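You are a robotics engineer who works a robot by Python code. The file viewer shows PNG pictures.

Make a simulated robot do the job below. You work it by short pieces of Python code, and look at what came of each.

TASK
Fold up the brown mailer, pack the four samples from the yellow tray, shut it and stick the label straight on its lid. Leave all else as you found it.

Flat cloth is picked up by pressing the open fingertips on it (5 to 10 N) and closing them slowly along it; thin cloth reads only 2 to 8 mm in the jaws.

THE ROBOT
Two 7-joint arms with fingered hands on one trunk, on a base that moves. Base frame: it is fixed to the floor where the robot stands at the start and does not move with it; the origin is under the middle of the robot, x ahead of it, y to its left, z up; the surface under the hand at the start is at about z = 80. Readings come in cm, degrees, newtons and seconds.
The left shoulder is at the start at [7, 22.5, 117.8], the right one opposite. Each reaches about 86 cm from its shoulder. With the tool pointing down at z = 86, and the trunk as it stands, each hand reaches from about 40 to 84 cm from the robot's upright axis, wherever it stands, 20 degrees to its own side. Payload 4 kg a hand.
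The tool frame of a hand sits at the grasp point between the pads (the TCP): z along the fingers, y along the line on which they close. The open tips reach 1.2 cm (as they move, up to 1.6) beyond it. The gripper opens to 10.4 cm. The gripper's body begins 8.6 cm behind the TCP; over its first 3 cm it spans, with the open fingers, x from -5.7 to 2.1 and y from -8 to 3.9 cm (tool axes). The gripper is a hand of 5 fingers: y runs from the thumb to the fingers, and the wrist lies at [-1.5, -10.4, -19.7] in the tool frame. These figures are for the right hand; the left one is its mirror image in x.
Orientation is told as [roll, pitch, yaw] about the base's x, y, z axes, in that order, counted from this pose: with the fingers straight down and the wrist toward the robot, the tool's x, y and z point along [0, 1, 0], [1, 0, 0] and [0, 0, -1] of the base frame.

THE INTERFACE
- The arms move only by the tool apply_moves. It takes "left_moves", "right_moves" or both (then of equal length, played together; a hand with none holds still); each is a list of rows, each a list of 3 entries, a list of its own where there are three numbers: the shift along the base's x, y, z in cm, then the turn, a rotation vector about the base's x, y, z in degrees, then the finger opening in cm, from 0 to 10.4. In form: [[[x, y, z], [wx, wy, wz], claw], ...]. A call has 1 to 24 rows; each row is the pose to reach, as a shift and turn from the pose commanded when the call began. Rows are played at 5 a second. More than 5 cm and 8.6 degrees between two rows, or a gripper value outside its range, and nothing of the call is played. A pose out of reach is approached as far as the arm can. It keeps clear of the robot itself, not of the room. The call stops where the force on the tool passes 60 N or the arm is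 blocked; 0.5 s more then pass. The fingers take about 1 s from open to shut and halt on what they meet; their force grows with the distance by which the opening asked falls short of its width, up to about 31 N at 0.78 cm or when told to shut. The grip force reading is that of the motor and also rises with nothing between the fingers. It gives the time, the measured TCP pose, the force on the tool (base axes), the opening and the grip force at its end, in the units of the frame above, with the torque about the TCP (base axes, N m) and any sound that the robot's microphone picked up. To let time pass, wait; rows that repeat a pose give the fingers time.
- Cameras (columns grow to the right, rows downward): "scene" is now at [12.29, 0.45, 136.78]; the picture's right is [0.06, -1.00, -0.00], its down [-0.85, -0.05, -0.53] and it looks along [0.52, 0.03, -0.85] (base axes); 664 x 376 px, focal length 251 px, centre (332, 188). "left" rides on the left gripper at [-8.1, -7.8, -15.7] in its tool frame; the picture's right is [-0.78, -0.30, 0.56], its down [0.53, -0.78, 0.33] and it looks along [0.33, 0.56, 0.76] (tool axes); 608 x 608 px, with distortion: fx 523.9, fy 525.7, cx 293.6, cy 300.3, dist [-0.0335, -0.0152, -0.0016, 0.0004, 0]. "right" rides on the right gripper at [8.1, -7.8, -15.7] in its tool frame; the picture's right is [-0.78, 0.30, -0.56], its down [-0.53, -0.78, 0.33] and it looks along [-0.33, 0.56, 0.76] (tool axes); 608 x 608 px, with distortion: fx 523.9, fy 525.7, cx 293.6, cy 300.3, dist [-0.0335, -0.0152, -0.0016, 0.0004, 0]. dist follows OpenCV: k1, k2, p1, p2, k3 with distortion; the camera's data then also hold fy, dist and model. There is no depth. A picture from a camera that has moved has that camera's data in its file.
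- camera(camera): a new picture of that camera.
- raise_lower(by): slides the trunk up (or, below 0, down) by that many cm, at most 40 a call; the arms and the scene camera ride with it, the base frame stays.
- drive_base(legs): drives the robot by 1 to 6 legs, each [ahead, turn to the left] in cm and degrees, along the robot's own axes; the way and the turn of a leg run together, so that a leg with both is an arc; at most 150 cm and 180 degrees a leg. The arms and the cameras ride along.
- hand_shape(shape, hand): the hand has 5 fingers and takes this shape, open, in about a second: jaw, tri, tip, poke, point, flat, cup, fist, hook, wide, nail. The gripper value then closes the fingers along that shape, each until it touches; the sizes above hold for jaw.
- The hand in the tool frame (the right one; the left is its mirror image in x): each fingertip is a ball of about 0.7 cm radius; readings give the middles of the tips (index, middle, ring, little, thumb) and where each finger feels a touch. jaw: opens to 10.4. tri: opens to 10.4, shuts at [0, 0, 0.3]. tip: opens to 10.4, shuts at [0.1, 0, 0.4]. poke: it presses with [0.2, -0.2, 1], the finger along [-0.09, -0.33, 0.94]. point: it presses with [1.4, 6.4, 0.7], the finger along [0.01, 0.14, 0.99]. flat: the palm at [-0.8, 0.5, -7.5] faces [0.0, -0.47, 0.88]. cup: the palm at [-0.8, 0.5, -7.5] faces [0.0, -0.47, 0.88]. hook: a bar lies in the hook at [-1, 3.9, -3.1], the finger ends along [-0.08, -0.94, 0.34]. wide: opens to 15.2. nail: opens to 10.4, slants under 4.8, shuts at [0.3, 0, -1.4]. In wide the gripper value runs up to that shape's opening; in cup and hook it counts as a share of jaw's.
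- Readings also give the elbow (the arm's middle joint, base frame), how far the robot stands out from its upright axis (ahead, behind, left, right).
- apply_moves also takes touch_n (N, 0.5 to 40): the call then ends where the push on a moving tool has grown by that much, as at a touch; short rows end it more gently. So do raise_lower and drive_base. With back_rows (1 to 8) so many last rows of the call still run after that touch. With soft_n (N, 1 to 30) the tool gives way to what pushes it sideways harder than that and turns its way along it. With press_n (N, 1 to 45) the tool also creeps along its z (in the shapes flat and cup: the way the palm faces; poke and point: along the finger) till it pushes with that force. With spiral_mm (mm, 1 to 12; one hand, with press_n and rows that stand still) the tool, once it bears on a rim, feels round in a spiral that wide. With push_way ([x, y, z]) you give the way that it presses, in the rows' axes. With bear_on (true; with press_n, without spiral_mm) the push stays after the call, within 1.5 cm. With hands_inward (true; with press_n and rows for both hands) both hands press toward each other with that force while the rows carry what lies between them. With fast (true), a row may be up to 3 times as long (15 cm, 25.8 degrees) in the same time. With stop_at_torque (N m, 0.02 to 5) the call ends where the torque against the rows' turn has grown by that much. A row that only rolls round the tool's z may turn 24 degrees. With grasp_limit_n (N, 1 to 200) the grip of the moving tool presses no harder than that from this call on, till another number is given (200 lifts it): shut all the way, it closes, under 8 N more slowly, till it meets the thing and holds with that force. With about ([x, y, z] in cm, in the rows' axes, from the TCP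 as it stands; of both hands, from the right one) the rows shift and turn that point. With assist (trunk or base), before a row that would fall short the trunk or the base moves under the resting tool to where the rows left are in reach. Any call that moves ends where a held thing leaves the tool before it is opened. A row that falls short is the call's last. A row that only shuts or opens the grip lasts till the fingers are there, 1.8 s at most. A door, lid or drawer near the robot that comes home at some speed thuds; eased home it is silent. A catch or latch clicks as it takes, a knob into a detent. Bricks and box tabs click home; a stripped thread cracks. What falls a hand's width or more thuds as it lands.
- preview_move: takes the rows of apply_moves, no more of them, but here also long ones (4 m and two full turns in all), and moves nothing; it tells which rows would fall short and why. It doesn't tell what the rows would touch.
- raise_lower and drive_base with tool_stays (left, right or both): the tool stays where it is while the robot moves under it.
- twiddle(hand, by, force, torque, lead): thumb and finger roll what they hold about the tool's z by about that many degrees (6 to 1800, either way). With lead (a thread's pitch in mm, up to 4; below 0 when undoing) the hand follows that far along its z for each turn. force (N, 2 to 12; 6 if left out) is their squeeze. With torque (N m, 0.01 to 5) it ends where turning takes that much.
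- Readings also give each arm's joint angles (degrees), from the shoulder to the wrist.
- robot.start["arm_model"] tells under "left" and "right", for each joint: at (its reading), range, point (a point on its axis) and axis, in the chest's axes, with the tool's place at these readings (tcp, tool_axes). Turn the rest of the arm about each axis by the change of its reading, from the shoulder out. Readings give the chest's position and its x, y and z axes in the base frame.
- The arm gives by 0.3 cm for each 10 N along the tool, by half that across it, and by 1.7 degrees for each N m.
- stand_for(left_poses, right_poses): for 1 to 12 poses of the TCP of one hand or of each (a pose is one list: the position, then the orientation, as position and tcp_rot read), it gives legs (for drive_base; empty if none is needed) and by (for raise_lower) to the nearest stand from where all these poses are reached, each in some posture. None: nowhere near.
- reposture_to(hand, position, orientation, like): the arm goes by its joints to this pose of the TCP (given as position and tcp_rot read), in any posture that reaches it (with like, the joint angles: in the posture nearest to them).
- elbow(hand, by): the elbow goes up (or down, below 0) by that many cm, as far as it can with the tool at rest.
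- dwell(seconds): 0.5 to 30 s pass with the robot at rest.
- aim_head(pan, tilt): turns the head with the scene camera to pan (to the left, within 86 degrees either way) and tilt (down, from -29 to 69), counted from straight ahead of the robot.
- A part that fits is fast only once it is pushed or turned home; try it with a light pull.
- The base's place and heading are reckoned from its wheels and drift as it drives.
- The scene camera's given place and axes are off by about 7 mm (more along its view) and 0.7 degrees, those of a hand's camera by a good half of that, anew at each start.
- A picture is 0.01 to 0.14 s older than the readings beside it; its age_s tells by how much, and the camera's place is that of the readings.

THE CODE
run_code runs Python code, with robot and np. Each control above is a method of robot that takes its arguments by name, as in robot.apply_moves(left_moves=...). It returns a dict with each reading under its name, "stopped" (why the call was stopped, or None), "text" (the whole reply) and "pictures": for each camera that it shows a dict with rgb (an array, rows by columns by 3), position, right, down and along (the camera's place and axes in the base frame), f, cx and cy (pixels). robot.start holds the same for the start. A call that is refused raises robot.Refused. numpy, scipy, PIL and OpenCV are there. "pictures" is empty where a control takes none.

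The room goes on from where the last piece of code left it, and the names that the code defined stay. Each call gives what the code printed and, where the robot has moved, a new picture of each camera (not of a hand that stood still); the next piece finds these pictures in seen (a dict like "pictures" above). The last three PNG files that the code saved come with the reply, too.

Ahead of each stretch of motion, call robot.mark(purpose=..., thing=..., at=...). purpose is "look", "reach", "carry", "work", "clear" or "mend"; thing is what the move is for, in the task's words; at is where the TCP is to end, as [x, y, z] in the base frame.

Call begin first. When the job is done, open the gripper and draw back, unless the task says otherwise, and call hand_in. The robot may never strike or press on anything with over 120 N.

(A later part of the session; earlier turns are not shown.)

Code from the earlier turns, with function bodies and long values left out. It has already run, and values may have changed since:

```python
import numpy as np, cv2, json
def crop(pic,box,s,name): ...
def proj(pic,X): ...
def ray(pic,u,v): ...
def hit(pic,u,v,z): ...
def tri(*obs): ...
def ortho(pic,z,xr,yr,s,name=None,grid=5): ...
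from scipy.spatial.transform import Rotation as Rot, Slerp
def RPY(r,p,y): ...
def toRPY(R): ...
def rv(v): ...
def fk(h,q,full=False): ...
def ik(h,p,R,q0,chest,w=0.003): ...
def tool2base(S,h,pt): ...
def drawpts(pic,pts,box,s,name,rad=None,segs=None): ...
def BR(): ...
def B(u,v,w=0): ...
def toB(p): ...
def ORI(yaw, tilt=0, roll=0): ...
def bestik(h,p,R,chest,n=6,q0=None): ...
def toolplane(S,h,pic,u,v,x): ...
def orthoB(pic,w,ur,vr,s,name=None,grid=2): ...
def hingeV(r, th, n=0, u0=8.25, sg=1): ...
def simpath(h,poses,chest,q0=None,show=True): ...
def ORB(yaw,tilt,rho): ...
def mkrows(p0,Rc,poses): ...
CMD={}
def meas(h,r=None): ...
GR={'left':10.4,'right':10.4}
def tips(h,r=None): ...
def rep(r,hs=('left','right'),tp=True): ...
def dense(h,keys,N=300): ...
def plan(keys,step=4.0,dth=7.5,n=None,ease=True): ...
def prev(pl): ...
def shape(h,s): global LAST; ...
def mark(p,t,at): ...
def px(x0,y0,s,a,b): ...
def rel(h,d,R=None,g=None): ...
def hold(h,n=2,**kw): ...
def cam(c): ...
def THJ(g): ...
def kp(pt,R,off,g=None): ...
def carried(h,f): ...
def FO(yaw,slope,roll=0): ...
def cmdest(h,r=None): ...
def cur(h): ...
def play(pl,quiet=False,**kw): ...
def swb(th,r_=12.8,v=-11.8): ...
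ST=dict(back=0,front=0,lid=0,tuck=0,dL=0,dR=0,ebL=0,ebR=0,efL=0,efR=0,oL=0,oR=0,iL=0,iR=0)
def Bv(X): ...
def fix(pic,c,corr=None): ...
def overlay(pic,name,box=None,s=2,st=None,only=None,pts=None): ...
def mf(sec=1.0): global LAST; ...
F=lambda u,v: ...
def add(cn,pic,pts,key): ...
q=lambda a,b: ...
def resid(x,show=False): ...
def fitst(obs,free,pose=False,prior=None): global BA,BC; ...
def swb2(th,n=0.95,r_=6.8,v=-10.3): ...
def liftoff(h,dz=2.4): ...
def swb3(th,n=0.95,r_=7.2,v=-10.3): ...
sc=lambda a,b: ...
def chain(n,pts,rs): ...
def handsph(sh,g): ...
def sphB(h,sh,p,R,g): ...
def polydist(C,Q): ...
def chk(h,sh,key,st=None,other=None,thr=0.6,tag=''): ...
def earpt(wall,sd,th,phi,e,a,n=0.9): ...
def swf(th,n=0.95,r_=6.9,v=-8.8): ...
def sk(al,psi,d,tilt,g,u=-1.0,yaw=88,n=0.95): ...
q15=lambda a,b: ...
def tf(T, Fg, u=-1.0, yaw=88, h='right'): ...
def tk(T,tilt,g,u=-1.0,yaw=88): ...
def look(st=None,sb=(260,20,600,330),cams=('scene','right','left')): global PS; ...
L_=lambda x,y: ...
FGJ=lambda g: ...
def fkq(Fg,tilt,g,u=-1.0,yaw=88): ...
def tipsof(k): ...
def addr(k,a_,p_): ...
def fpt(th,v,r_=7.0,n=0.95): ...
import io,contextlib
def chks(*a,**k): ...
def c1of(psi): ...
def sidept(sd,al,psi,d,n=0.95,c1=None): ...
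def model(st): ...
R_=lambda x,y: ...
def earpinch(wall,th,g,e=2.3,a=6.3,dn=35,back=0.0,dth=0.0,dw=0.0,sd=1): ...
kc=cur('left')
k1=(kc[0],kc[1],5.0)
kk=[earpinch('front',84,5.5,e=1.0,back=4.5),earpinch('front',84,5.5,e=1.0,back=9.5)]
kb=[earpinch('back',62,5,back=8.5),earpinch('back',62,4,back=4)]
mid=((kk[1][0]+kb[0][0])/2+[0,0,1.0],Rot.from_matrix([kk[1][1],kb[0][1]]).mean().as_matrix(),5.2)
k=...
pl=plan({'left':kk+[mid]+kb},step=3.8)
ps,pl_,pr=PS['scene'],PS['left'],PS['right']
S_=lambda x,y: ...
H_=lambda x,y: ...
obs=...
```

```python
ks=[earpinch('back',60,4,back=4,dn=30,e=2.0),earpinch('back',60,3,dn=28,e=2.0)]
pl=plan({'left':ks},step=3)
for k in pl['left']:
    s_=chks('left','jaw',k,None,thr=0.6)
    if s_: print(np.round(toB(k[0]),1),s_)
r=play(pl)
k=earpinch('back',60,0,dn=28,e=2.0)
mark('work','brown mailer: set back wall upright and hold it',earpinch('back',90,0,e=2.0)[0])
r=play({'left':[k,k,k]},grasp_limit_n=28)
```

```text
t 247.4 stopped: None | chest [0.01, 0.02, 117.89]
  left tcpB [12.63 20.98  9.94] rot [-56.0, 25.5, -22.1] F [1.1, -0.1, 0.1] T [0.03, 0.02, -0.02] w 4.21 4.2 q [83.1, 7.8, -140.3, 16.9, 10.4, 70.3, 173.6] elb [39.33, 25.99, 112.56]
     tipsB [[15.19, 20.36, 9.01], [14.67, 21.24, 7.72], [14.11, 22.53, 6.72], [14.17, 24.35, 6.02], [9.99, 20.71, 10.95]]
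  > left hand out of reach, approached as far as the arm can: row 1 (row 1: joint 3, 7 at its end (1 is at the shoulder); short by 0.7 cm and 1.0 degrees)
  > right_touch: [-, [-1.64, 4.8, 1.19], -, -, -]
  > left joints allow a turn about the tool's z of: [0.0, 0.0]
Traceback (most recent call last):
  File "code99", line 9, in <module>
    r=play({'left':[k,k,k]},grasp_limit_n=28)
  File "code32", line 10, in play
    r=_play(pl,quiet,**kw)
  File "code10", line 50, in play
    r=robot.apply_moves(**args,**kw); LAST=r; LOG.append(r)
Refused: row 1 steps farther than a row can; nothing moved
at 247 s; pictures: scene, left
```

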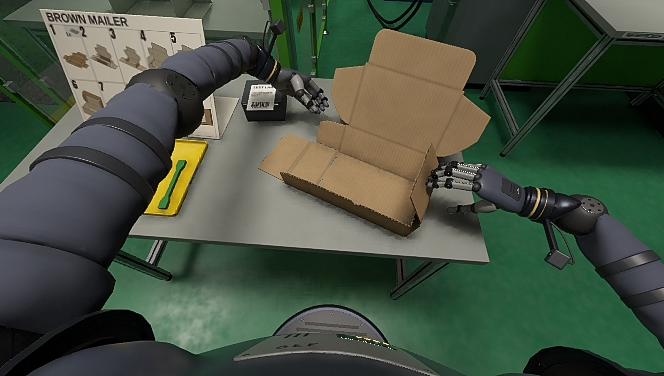

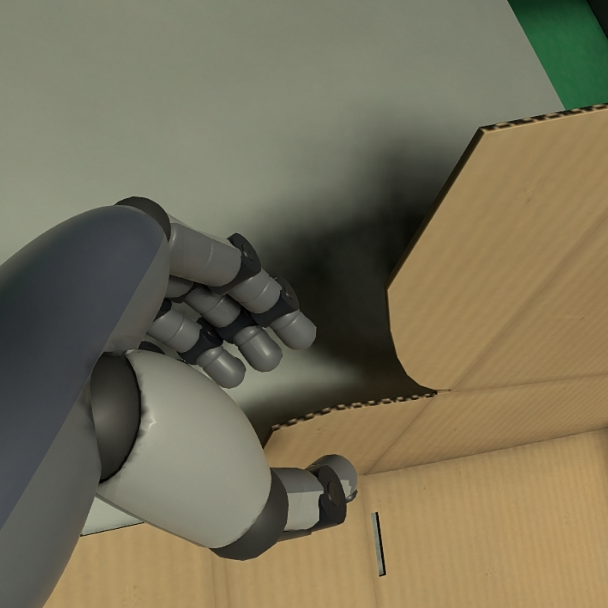

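```python
_play2=play
def play(pl,quiet=False,**kw):
    r=_play2(pl,quiet=quiet,**kw)
    if 'out of reach' in r['text']:
        for h in pl: CMD.pop(h,None)
        if quiet: rep(r)
        raise RuntimeError('fell short')
    return r
CMD.pop('left',None)
def pv(pl):
    f=io.StringIO()
    with contextlib.redirect_stdout(f): prev(pl)
    t=f.getvalue().strip(); print(t); return 'every row is in reach' in t
for dn,dt in ((28,10),(22,10),(28,16)):
    ks=[earpinch('back',60,4.5,back=5,dn=dn,e=2.0,dth=dt),earpinch('back',60,3,dn=dn,e=2.0,dth=dt)]
    pl=plan({'left':ks},step=3,dth=4); pv(pl)
    for k in pl['left']:
        s_=chks('left','jaw',k,None,thr=0.6)
        if s_: print(np.round(toB(k[0]),1),s_)
```

```text
5 rows; every row is in reach
6 rows; every row is in reach
6 rows; every row is in reach
at 247 s; pictures: scene
```

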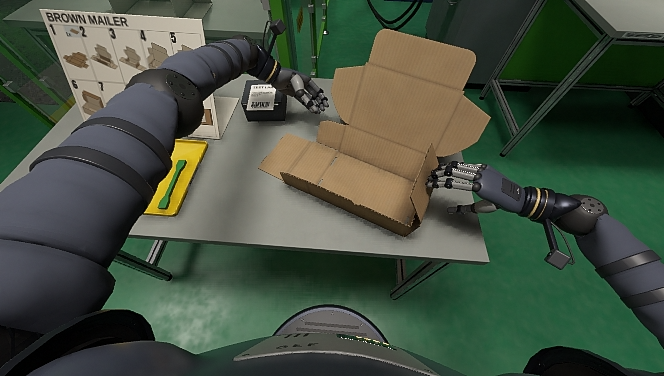

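```python
ks=[earpinch('back',60,4.5,back=5,dn=25,e=2.0,dth=12),earpinch('back',60.5,3,dn=25,e=2.0,dth=10)]
r=play(plan({'left':ks},step=3,dth=4),quiet=True)
mark('work','brown mailer: set back wall upright and hold it',earpinch('back',90,0,e=2.0)[0])
rows=[earpinch('back',t_,g_,dn=25,e=2.0,dth=71-t_) for t_,g_ in ((62,1.5),(64,0),(65,0),(65,0))]
r=play({'left':rows},grasp_limit_n=28)
```

```text
t 250.6 stopped: None | chest [0.03, -0.0, 117.89]
  left tcpB [10.99 14.35  5.85] rot [-64.8, 19.1, -23.0] F [-0.6, 0.8, -0.3] T [0.01, -0.03, -0.01] w 0.67 0.2 q [82.9, 15.9, -131.6, 44.3, 15.8, 48.9, 161.0] elb [38.73, 30.17, 112.58]
     tipsB [[12.33, 13.71, 5.78], [11.29, 14.45, 4.54], [10.55, 15.38, 3.4], [10.46, 17.26, 2.51], [9.98, 14.02, 6.06]]
  > right_touch: [[0.98, 5.24, 1.17], -, -, -, -]
  > left joints allow a turn about the tool's z of: [30.0, -10.0]
at 251 s; pictures: scene, left
```

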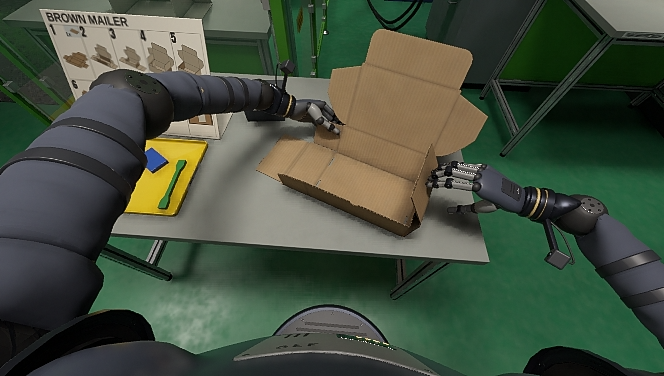

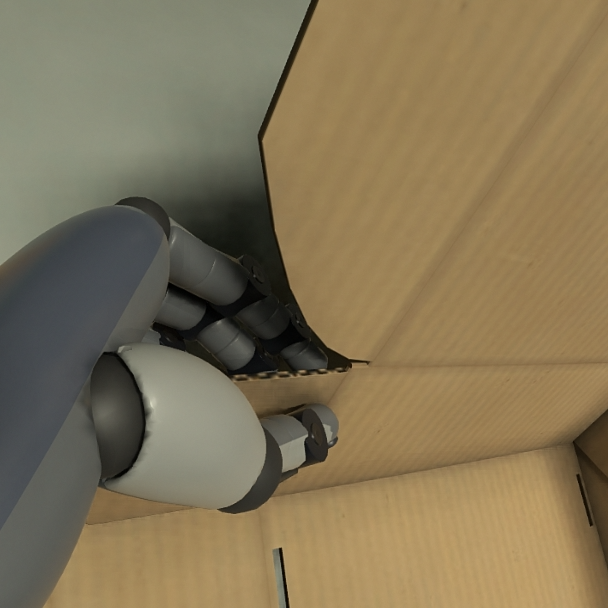

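```python
_=mf(0.5); rep(_,hs=('left',))
look(sb=(220,20,560,330))
```

```text
['left_mean force: [0.76, 0.44, -0.12]', 'left_touch: [[-0.65, 0.5, 0.23], [1.05, 0.24, 0.35], [2.59, -0.04, 0.05], -, [-0.01, 0.13, 0.24]]', 'right_mean force: [-0.21, -0.47, -0.12]', 'right_touch: [-, [-1.46, 4.81, 1.18], -, -, -]']
t 251.2 stopped: None | chest [0.02, -0.0, 117.89]
  left tcpB [10.96 14.33  5.83] rot [-64.8, 19.1, -23.0] F [0.6, -0.3, 0.3] T [-0.01, -0.07, -0.02] w 0.35 27.9 q [82.9, 15.9, -131.6, 44.3, 15.8, 48.9, 161.0] elb [38.73, 30.17, 112.58]
     tipsB [[12.05, 13.87, 5.89], [11.16, 14.48, 4.6], [10.63, 15.46, 3.37], [10.44, 17.24, 2.49], [10.61, 14.06, 5.93]]
  > left_mean force: [0.76, 0.44, -0.12]
  > left_touch: [[-0.65, 0.5, 0.23], [1.05, 0.24, 0.35], [2.59, -0.04, 0.05], -, [-0.01, 0.13, 0.24]]
  > right_mean force: [-0.21, -0.47, -0.12]
  > right_touch: [-, [-1.46, 4.81, 1.18], -, -, -]
at 251 s; pictures: scene, s.png, r.png, l.png
```

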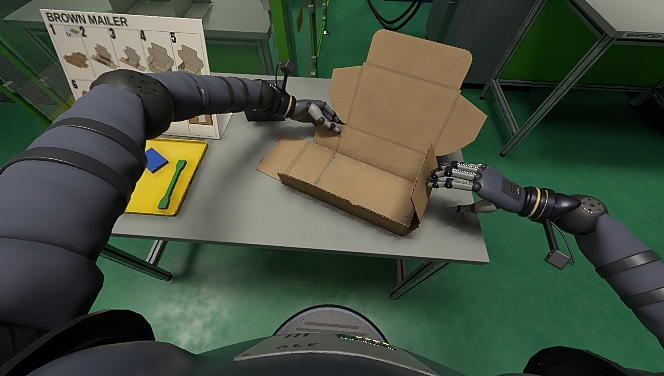

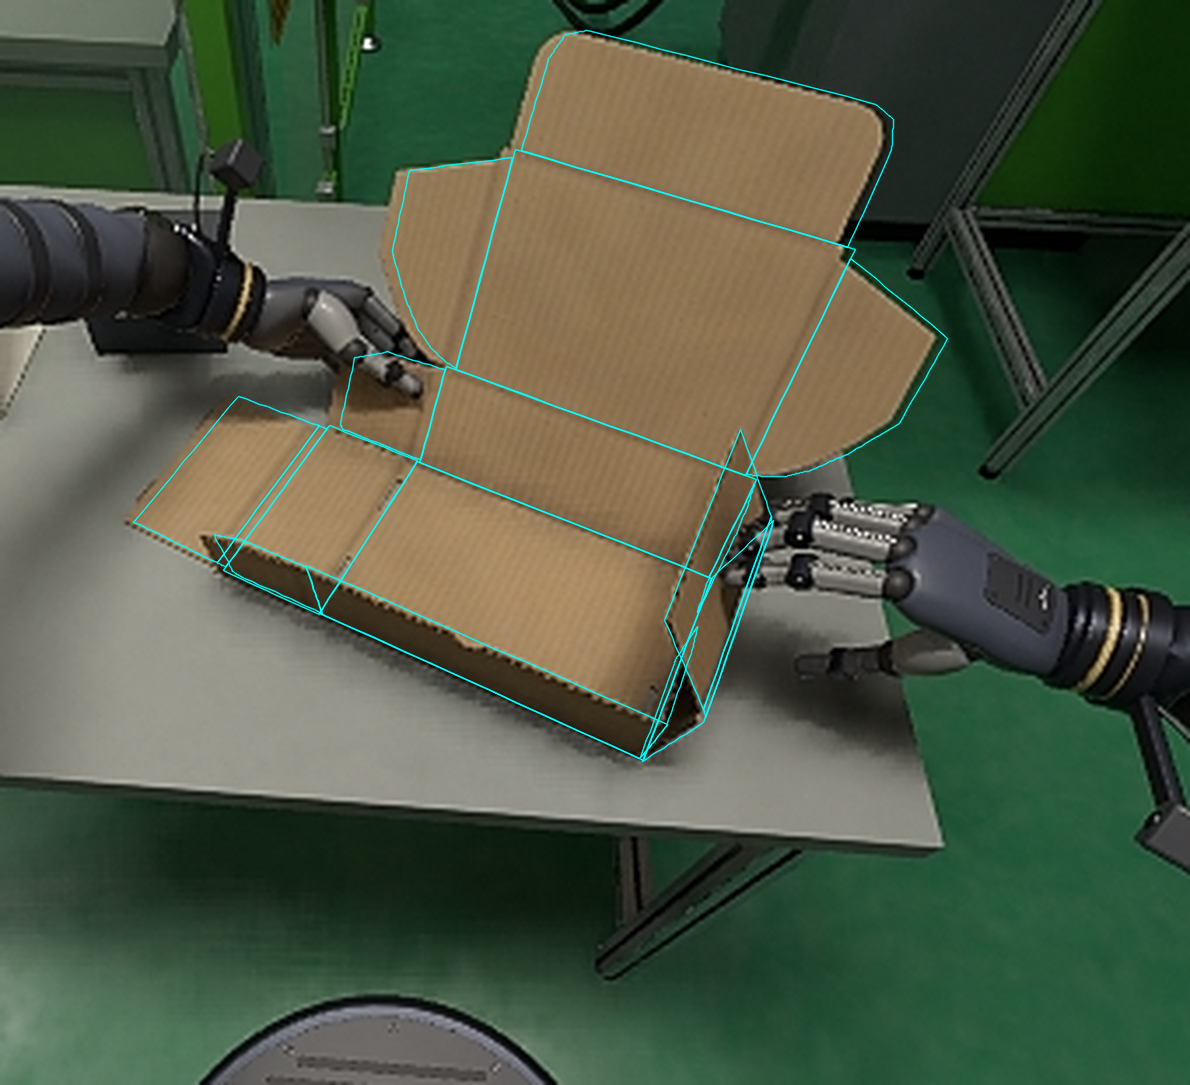

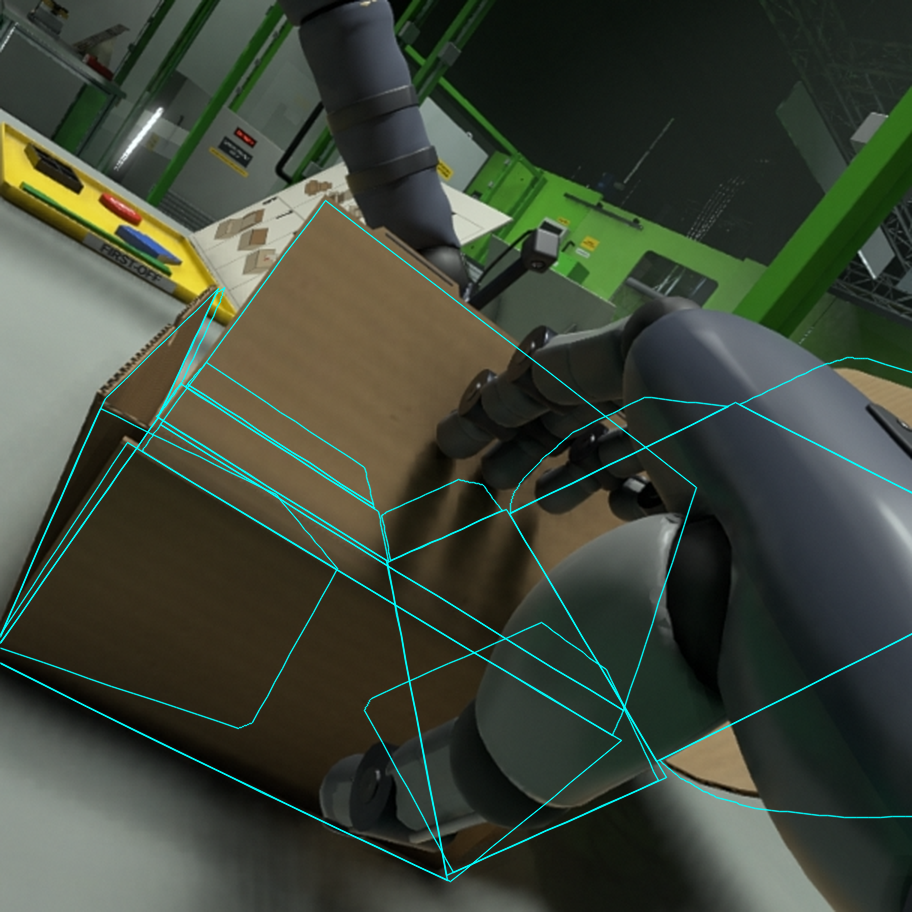

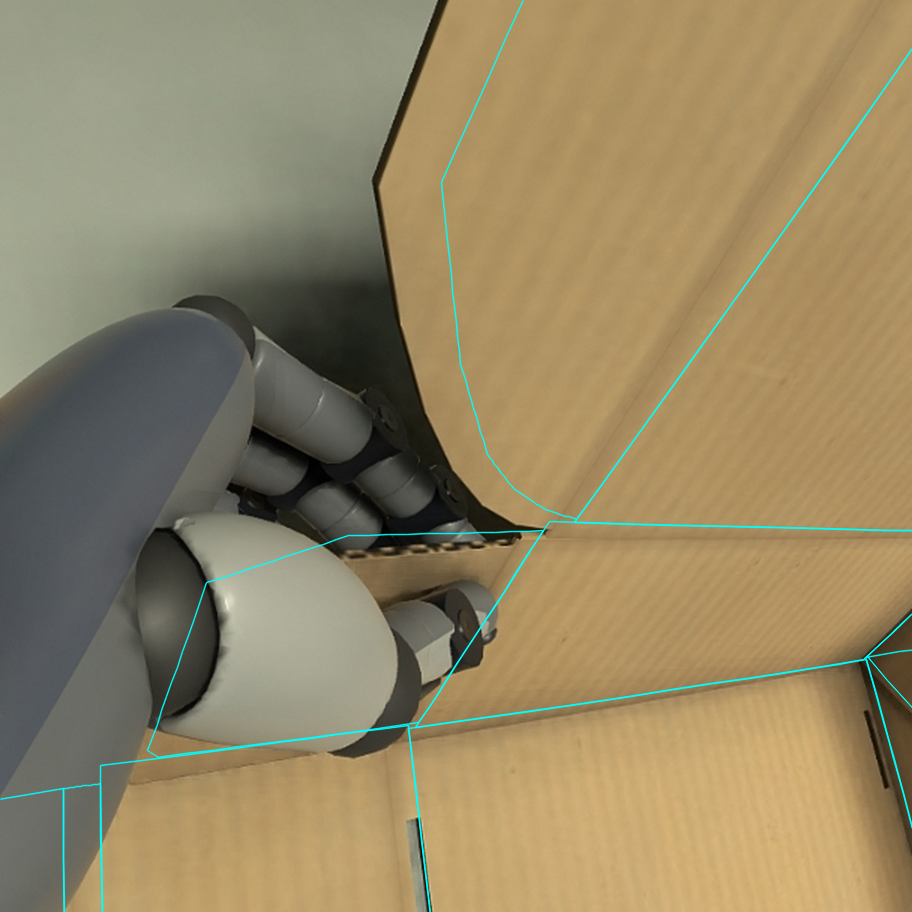

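```python
ps,pl_,pr=PS['scene'],PS['left'],PS['right']
obs=[('scene',ps,('iR',2),S_(663,621)),('scene',ps,('iR',1),S_(735,432)),
('scene',ps,('dR',6),S_(936,337)),('scene',ps,('dL',6),S_(397,172)),('scene',ps,('iL',2),S_(125,521)),
('right',pr,('iR',2),H_(325,198)),('right',pr,('oR',2),H_(125,438)),('right',pr,('front',2),H_(103,398)),
('left',pl_,('dL',5),H_(379,181)),('left',pl_,F(6.05,12.25),H_(407,820)),('left',pl_,('back',3),H_(866,662))]
fitst(obs,['front','back','lid','oR','iR'],pose=True)
pL,RL=cur('left'); cpt=pL+RL@np.array([-0.3,0.3,0.25]); cb=toB(cpt); print(cb)
rad=np.hypot(cb[0]-8.25,cb[2]-0.24); a0=np.degrees(np.arctan2(cb[2]-0.24,cb[0]-8.25)); print(rad,a0)
off=ST['back']-a0
def h2(th,hth,dw=0.0):
    R=earpinch('back',hth,0,dn=25)[1]; t=np.radians(th-off)
    return kp(B(8.25+rad*np.cos(t),cb[1],0.24+rad*np.sin(t)+dw),R,np.array([-0.3,0.3,0.25]),0)
rows=[h2(ST['back']+d_,71+e_) for d_,e_ in ((0.5,4),(2,10),(5,16),(9,21),(13,25),(16,27))]
pv({'left':rows+[h2(85,104),h2(90,106)]})
```

```text
{'front': np.float64(81.7), 'back': np.float64(49.9), 'lid': np.float64(17.3), 'oR': np.float64(77.6), 'iR': np.float64(45.0)} [47.72 -6.58 80.  ] -22.33 res 2.8 0.82
[11.66036071 13.54679599  5.95642223]
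6.656428717446636 59.18011761376203
8 rows; every row is in reach
at 251 s; pictures: scene
```

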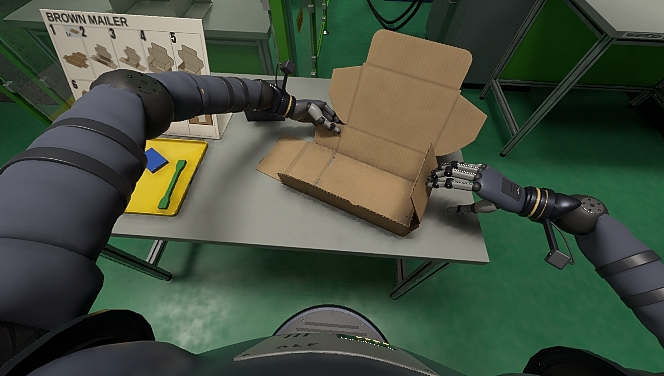

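```python
ST.update(back=60.3,lid=2); off=ST['back']-a0
rows=[h2(ST['back']+d_,71+e_) for d_,e_ in ((0.5,4),(2,10),(5,16),(9,21),(13,25),(17,28))]
r=play({'left':rows},grasp_limit_n=31)
look(dict(back=77),sb=(220,20,560,330))
```

```text
t 253.0 stopped: None | chest [0.02, 0.01, 117.9]
  left tcpB [ 9.56 13.8   6.44] rot [-64.7, -9.1, -22.3] F [0.8, 0.3, -0.4] T [-0.01, 0.04, 0.02] w 0.15 31.1 q [72.4, 28.9, -109.7, 59.5, 19.7, 38.4, 122.3] elb [35.21, 36.76, 108.37]
     tipsB [[10.61, 13.44, 6.77], [10.17, 14.1, 5.24], [9.8, 14.98, 4.16], [10.66, 16.71, 3.25], [9.3, 13.65, 6.44]]
  > left_touch: [[-0.54, 0.72, 0.29], [1.03, 0.0, 0.22], [2.39, -0.5, -0.13], -, [0.11, 0.2, 0.12]]
  > right_touch: [-, [-1.47, 4.9, 1.22], -, -, -]
  > left joints allow a turn about the tool's z of: [30.0, -40.0]
at 253 s; pictures: scene, left, s.png, r.png, l.png
```

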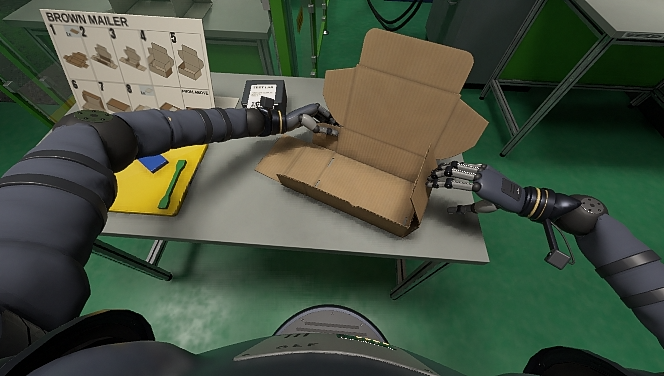

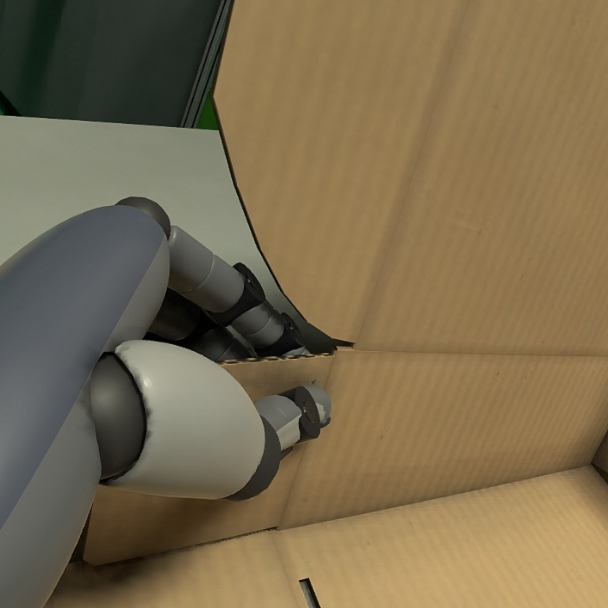

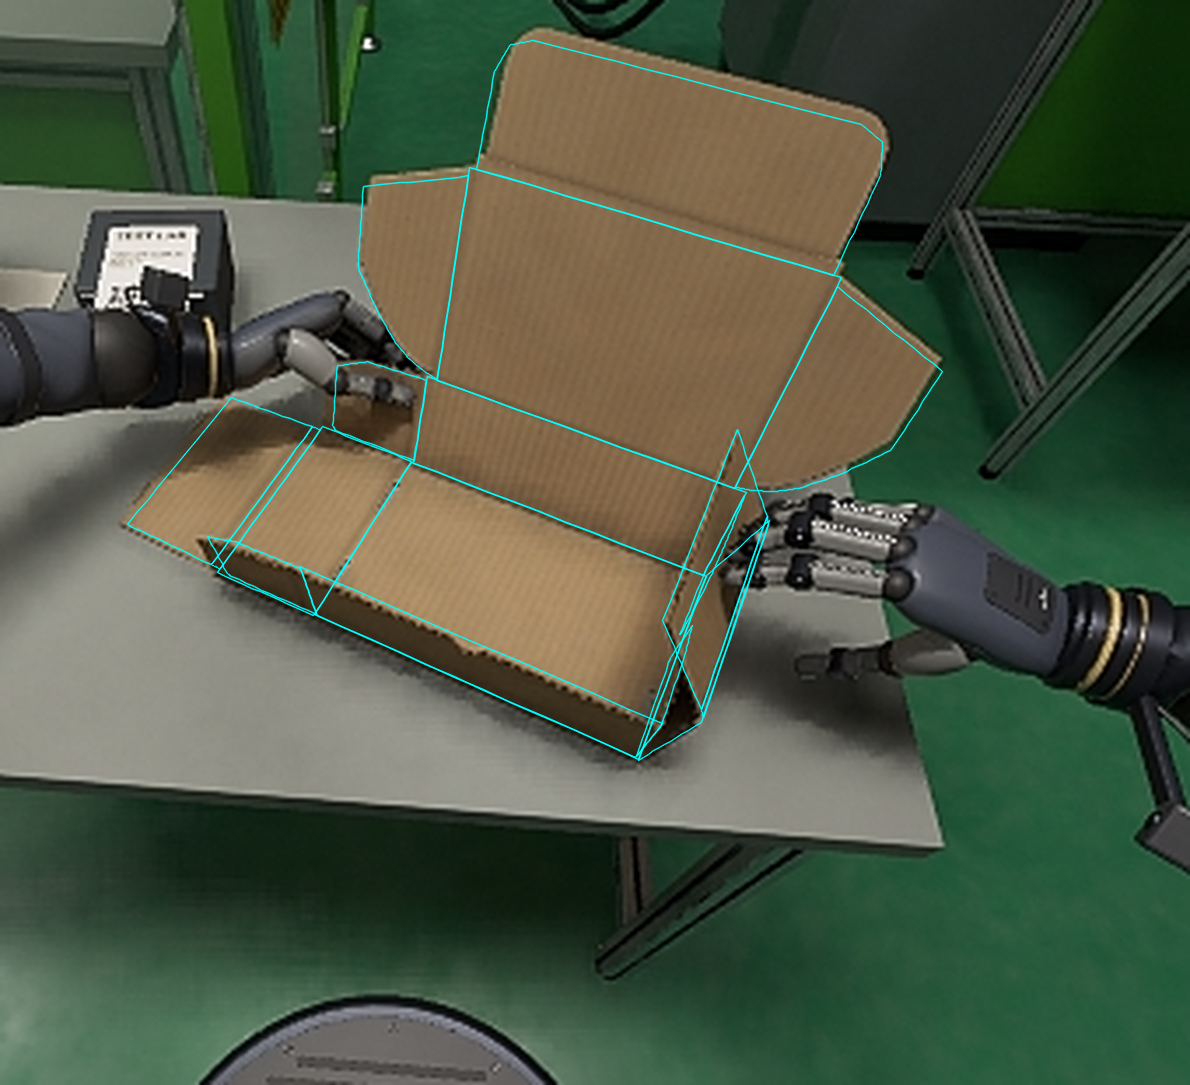

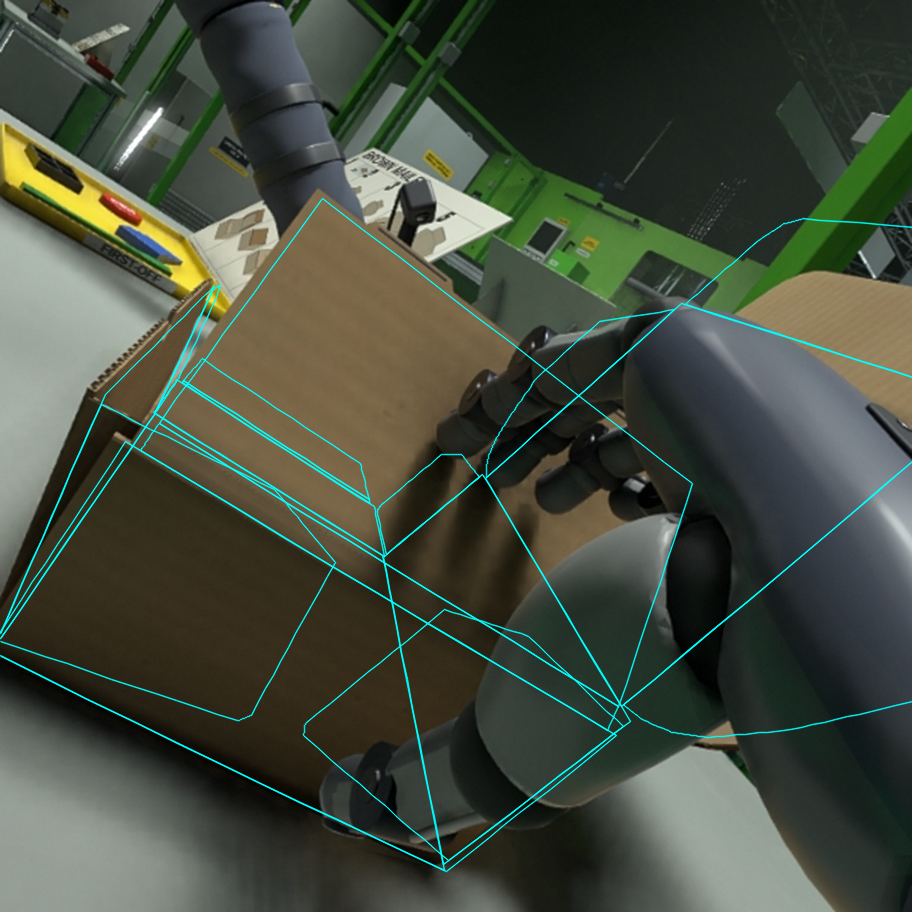

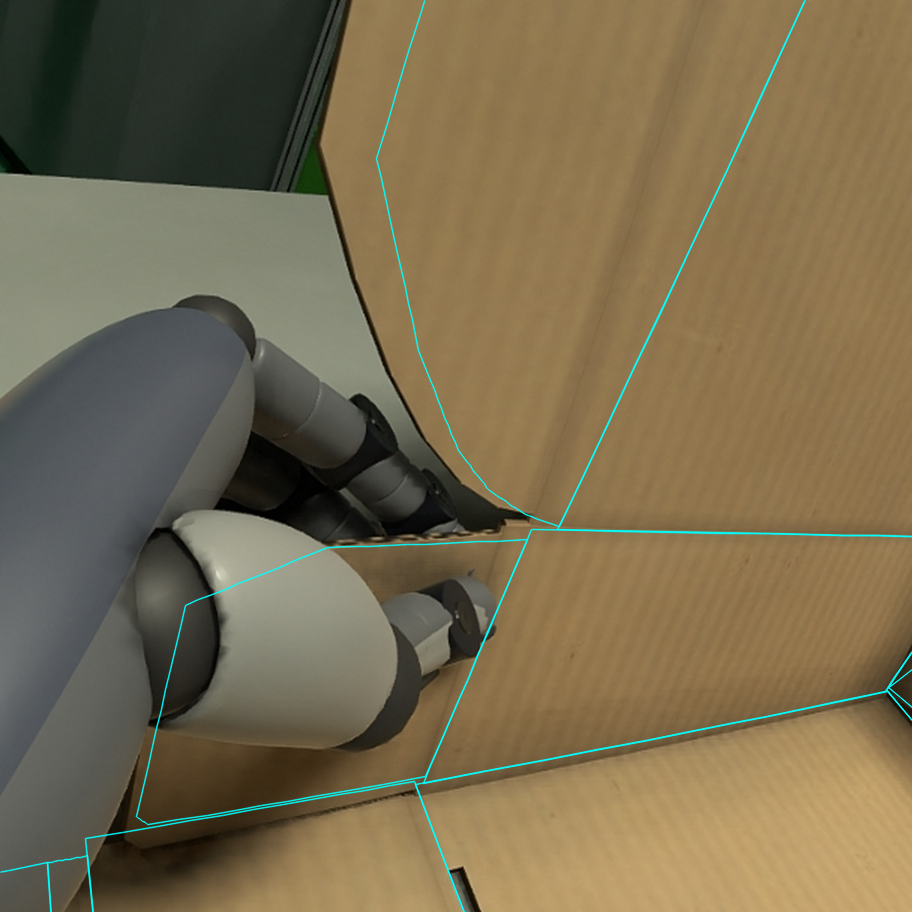

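```python
BC=B(-0.4,0.2,0)
pL,RL=cur('left'); cpt=pL+RL@np.array([-0.3,0.3,0.25]); cb=toB(cpt)
rad=np.hypot(cb[0]-8.25,cb[2]-0.24); a0=np.degrees(np.arctan2(cb[2]-0.24,cb[0]-8.25)); print(cb,rad,a0); off=1.1
t0=a0+off
rows=[h2(t_,h_) for t_,h_ in ((t0,99),(t0,100),(t0+2,102),(t0+5,104),(82,106),(86,107),(89,108),(91,108),(91,108),(91,108))]
if pv({'left':rows}):
    r=play({'left':rows},press_n=12,push_way=[0,0,-1],bear_on=True)
look(dict(back=90,lid=0),sb=(220,20,560,330))
```

```text
[10.24002405 13.34679599  6.70373474] 6.763139989176378 72.8876953899726
10 rows; every row is in reach
t 255.1 stopped: None | chest [-0.1, 0.06, 117.83]
  left tcpB [ 8.34 13.83  6.39] rot [-65.2, -19.1, -22.4] F [4.0, -0.1, 11.7] T [-0.03, -0.14, 0.04] w 0.22 30.8 q [65.7, 32.1, -101.7, 62.0, 21.1, 40.6, 108.8] elb [33.3, 38.35, 105.51]
     tipsB [[9.29, 13.37, 7.05], [9.25, 13.96, 5.42], [9.09, 15.14, 4.13], [10.0, 16.71, 3.42], [8.09, 13.71, 6.49]]
  > left_mean force: [3.93, -0.38, 12.36]
  > left_still pressing with: 12
  > left_touch: [[-0.59, 0.8, 0.29], [1.08, 0.06, 0.32], [2.53, -0.46, -0.2], -, [-0.05, 0.26, 0.09]]
  > right_mean force: [-0.18, -0.57, 0.2]
  > right_touch: [-, [-1.34, 4.88, 1.28], -, -, -]
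  > left joints allow a turn about the tool's z of: [40.0, -60.0]
at 255 s; pictures: scene, left, s.png, r.png, l.png
```

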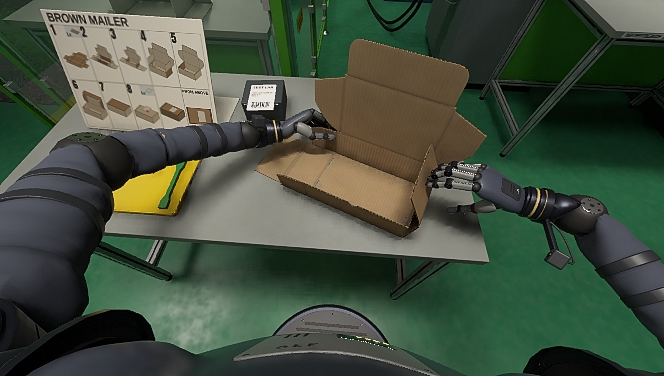

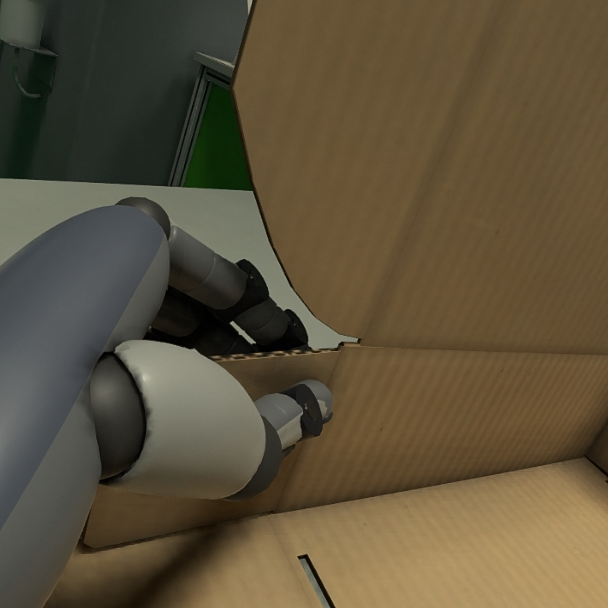

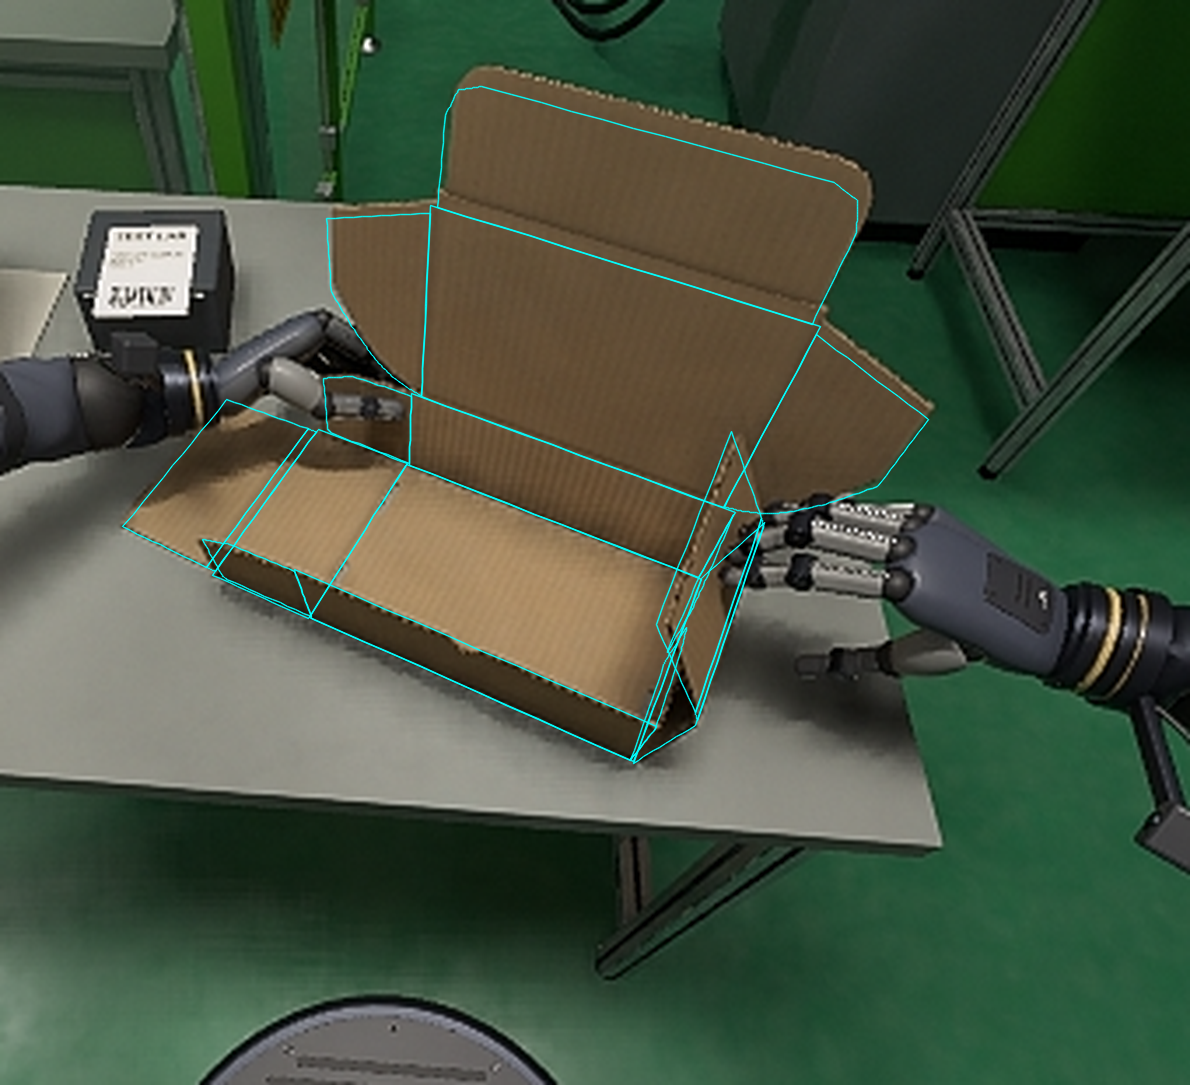

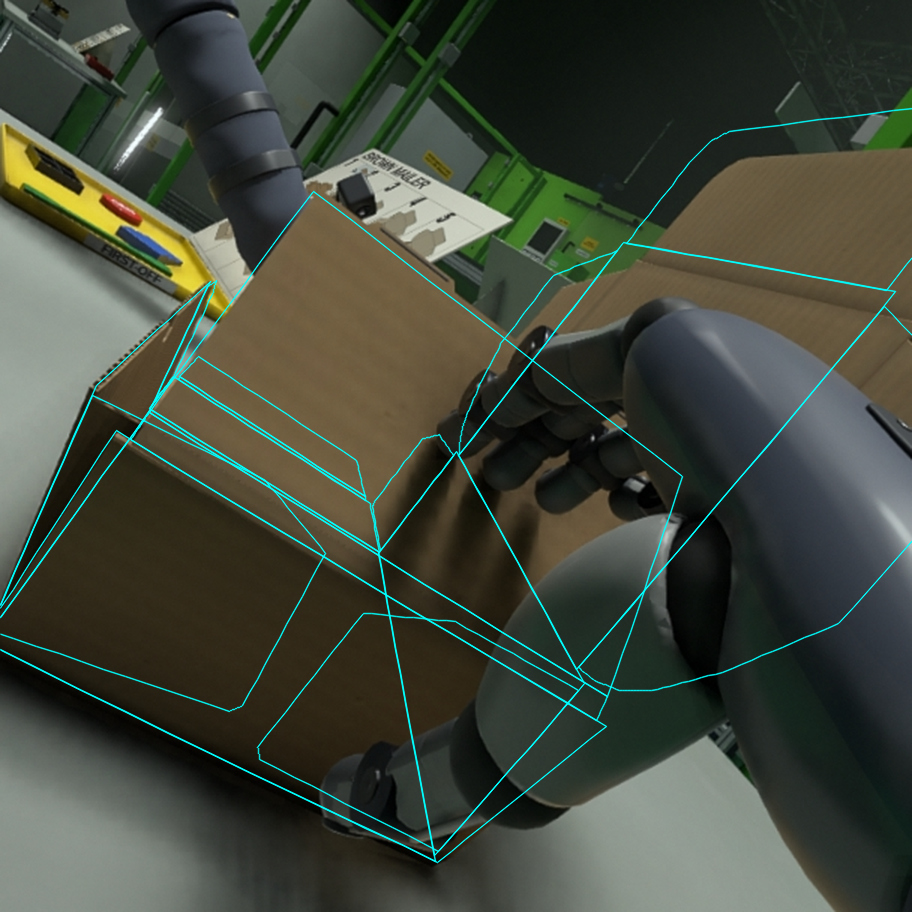

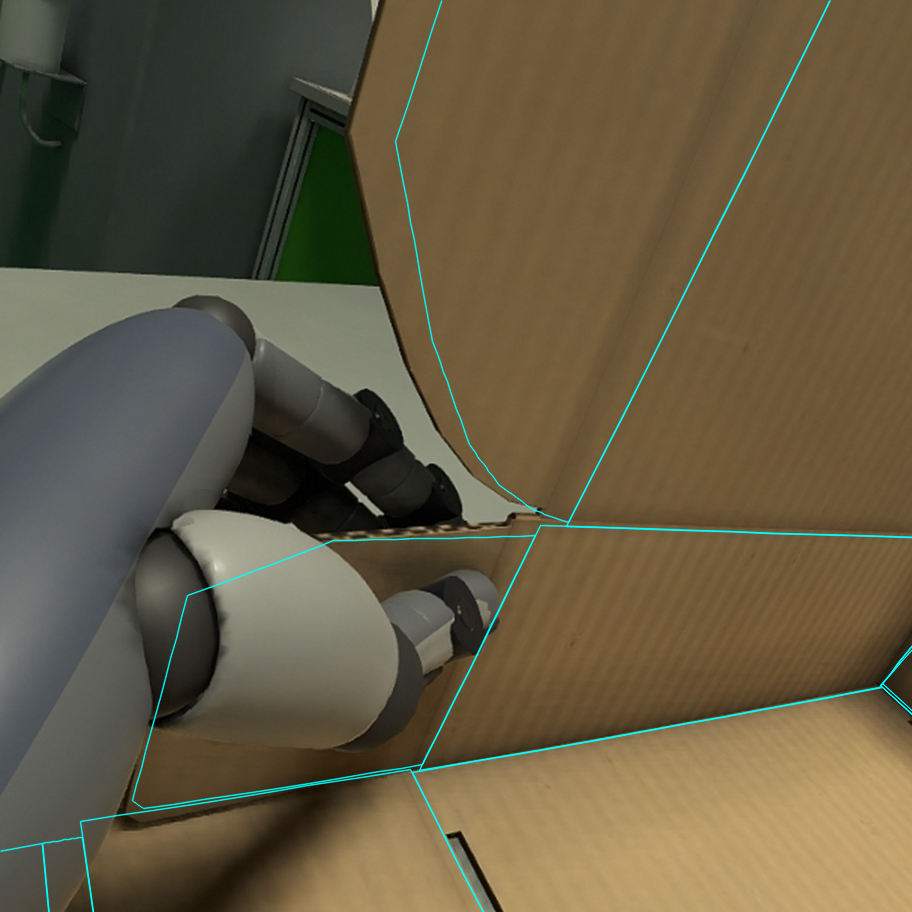

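```python
ST.update(back=86,lid=0,oR=76.5,iR=45); BC=B(0.05,0.05,0)
print(np.round([toB(t_) for t_ in tips('right')],2))
def rollkey(al,ps_,d,wT,nT=1.9,u=-0.8,sd=-1,nF=0.9):
    T=sidept(sd,al,ps_,-wT,nT); Fg=sidept(sd,al,ps_,d,nF); dv=Fg-T; dv=np.array([-sd*dv[0],dv[1]])
    tilt=np.degrees(np.arctan2(dv[1],dv[0]))+0.7; g=min(10.4,np.linalg.norm(dv)-1.35)
    return Fg,tilt,g
def quant(gs,g0):
    out=[]
    for g in gs:
        if abs(g-g0)>=0.35: g0=g
        out.append(g0)
    return out
seq=[(77,45,5.2,5.6,4.0),(78,46,6.3,6.2,3.2),(82,47,6.4,6.4,2.6),(86,49,6.4,6.4,2.2),(89,54,6.4,6.4,2.0),(90,62,6.4,6.3,1.9),(90,72,6.4,6.1,1.9),(90,82,6.4,5.9,1.9),(90,92,6.4,5.7,1.9),(90,100,6.4,5.5,1.9)]
K=[rollkey(*s_) for s_ in seq]; gs=quant([k[2] for k in K],GR['right'])
rows=[fkq(k[0],k[1],g_,u=-0.8,yaw=90) for k,g_ in zip(K,gs)]
for k,s_,kk_ in zip(rows,seq,K):
    print(np.round(toB(k[0]),2),round(kk_[1],1),round(k[2],2),tipsof(k),chks('right','jaw',k,dict(oR=s_[0],iR=s_[1])))
pv({'right':rows})
```

```text
[[ -0.73 -13.13  13.07]
 [  1.02 -13.04  13.11]
 [  2.69 -13.3   13.34]
 [  4.12 -14.22  14.54]
 [  0.09 -20.12   6.38]]
[ -0.8  -15.21   9.61] 59.7 9.49 (array([-17.74,   4.81]), array([-12.17,  14.08])) iR/idxtip 0.3; iR/midtip 0.3
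[ -0.8  -14.33  10.52] 58.7 9.49 (array([-16.93,   5.76]), array([-11.22,  14.94])) iR/idxtip 0.3; iR/midtip 0.3
[ -0.8  -13.37  10.58] 55.6 9.49 (array([-16.23,   5.96]), array([-10.02,  14.83])) iR/idxtip 0.3; iR/midtip 0.3
[ -0.8  -12.25  10.68] 51.9 8.91 (array([-15.23,   6.48]), array([-8.81, 14.46])) iR/idxtip 0.3; iR/midtip 0.3
[ -0.8  -11.41  10.4 ] 46.2 8.91 (array([-14.79,   6.52]), array([-7.61, 13.83])) iR/idxtip 0.3; iR/midtip 0.3
[ -0.8  -10.87   9.95] 40.3 8.91 (array([-14.62,   6.44]), array([-6.74, 12.97])) iR/idxtip 0.3; iR/midtip 0.3
[ -0.8  -10.52   9.35] 34.2 8.91 (array([-14.62,   6.25]), array([-6.09, 11.91])) iR/idxtip 0.3; iR/midtip 0.3
[ -0.8  -10.31   8.67] 28.2 8.91 (array([-14.72,   6.02]), array([-5.64, 10.75])) iR/idxtip 0.3; iR/midtip 0.3
[ -0.8  -10.04   8.03] 22.2 8.44 (array([-14.48,   5.95]), array([-5.39,  9.53])) iR/idxtip 0.3; iR/midtip 0.3
[ -0.8  -10.1    7.41] 17.7 8.44 (array([-14.69,   5.68]), array([-5.34,  8.53])) iR/idxtip 0.3; iR/midtip 0.3
10 rows; every row is in reach
at 255 s; pictures: scene
```

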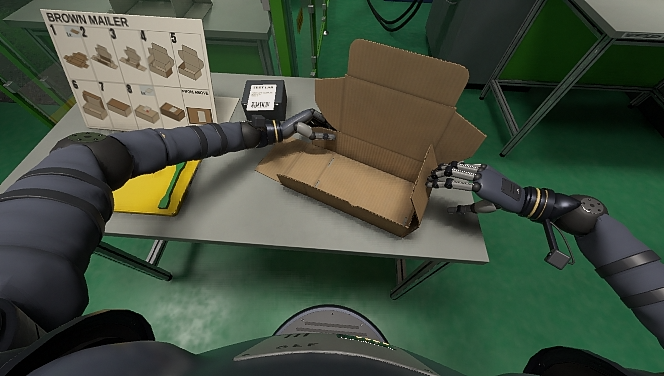

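```python
tl=[45.5,46,46,45,42.5,38.5,33.5,28,22.2,17.7]; gs=[8.15,8.6,8.6,8.6,8.95,8.95,8.95,8.95,8.5,8.5]
rows=[fkq(k[0],t_,g_,u=-0.1,yaw=90.5) for k,t_,g_ in zip(K,tl,gs)]
print([tipsof(k)[0].tolist() for k in rows])
mark('work','brown mailer: roll right inner wall over the ears',rows[-1][0])
r=play({'right':rows},grasp_limit_n=3)
ST.update(oR=90,iR=100)
look(sb=(220,20,560,330))
```

```text
[[-18.9, 7.41], [-18.2, 7.88], [-17.01, 7.77], [-15.92, 7.53], [-15.27, 6.97], [-14.85, 6.67], [-14.73, 6.34], [-14.77, 6.03], [-14.54, 5.93], [-14.74, 5.66]]
t 257.6 stopped: None | chest [-0.11, 0.09, 117.79]
  right tcpB [ -0.05 -10.1    7.49] rot [0.2, -18.1, 68.0] F [-0.1, 0.8, 2.6] T [0.09, -0.02, 0.03] w 8.61 0.1 q [24.0, 61.6, -39.8, 118.0, 92.0, -43.6, -38.0] elb [15.31, -50.84, 103.15]
     tipsB [[-0.6, -5.4, 8.63], [1.01, -5.12, 8.81], [2.66, -5.23, 9.08], [4.21, -5.87, 10.46], [-0.02, -14.59, 5.63]]
  > left_still pressing with: 12
  > left_touch: [[-0.57, 0.82, 0.26], [1.1, 0.12, 0.34], [2.57, -0.51, -0.16], -, [-0.09, 0.23, 0.08]]
  > right_touch: [[0.53, 4.74, 0.86], [-1.28, 5.21, 0.99], -, -, -]
  > right joints allow a turn about the tool's z of: [110.0, -180.0]
at 258 s; pictures: scene, right, s.png, r.png, l.png
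```

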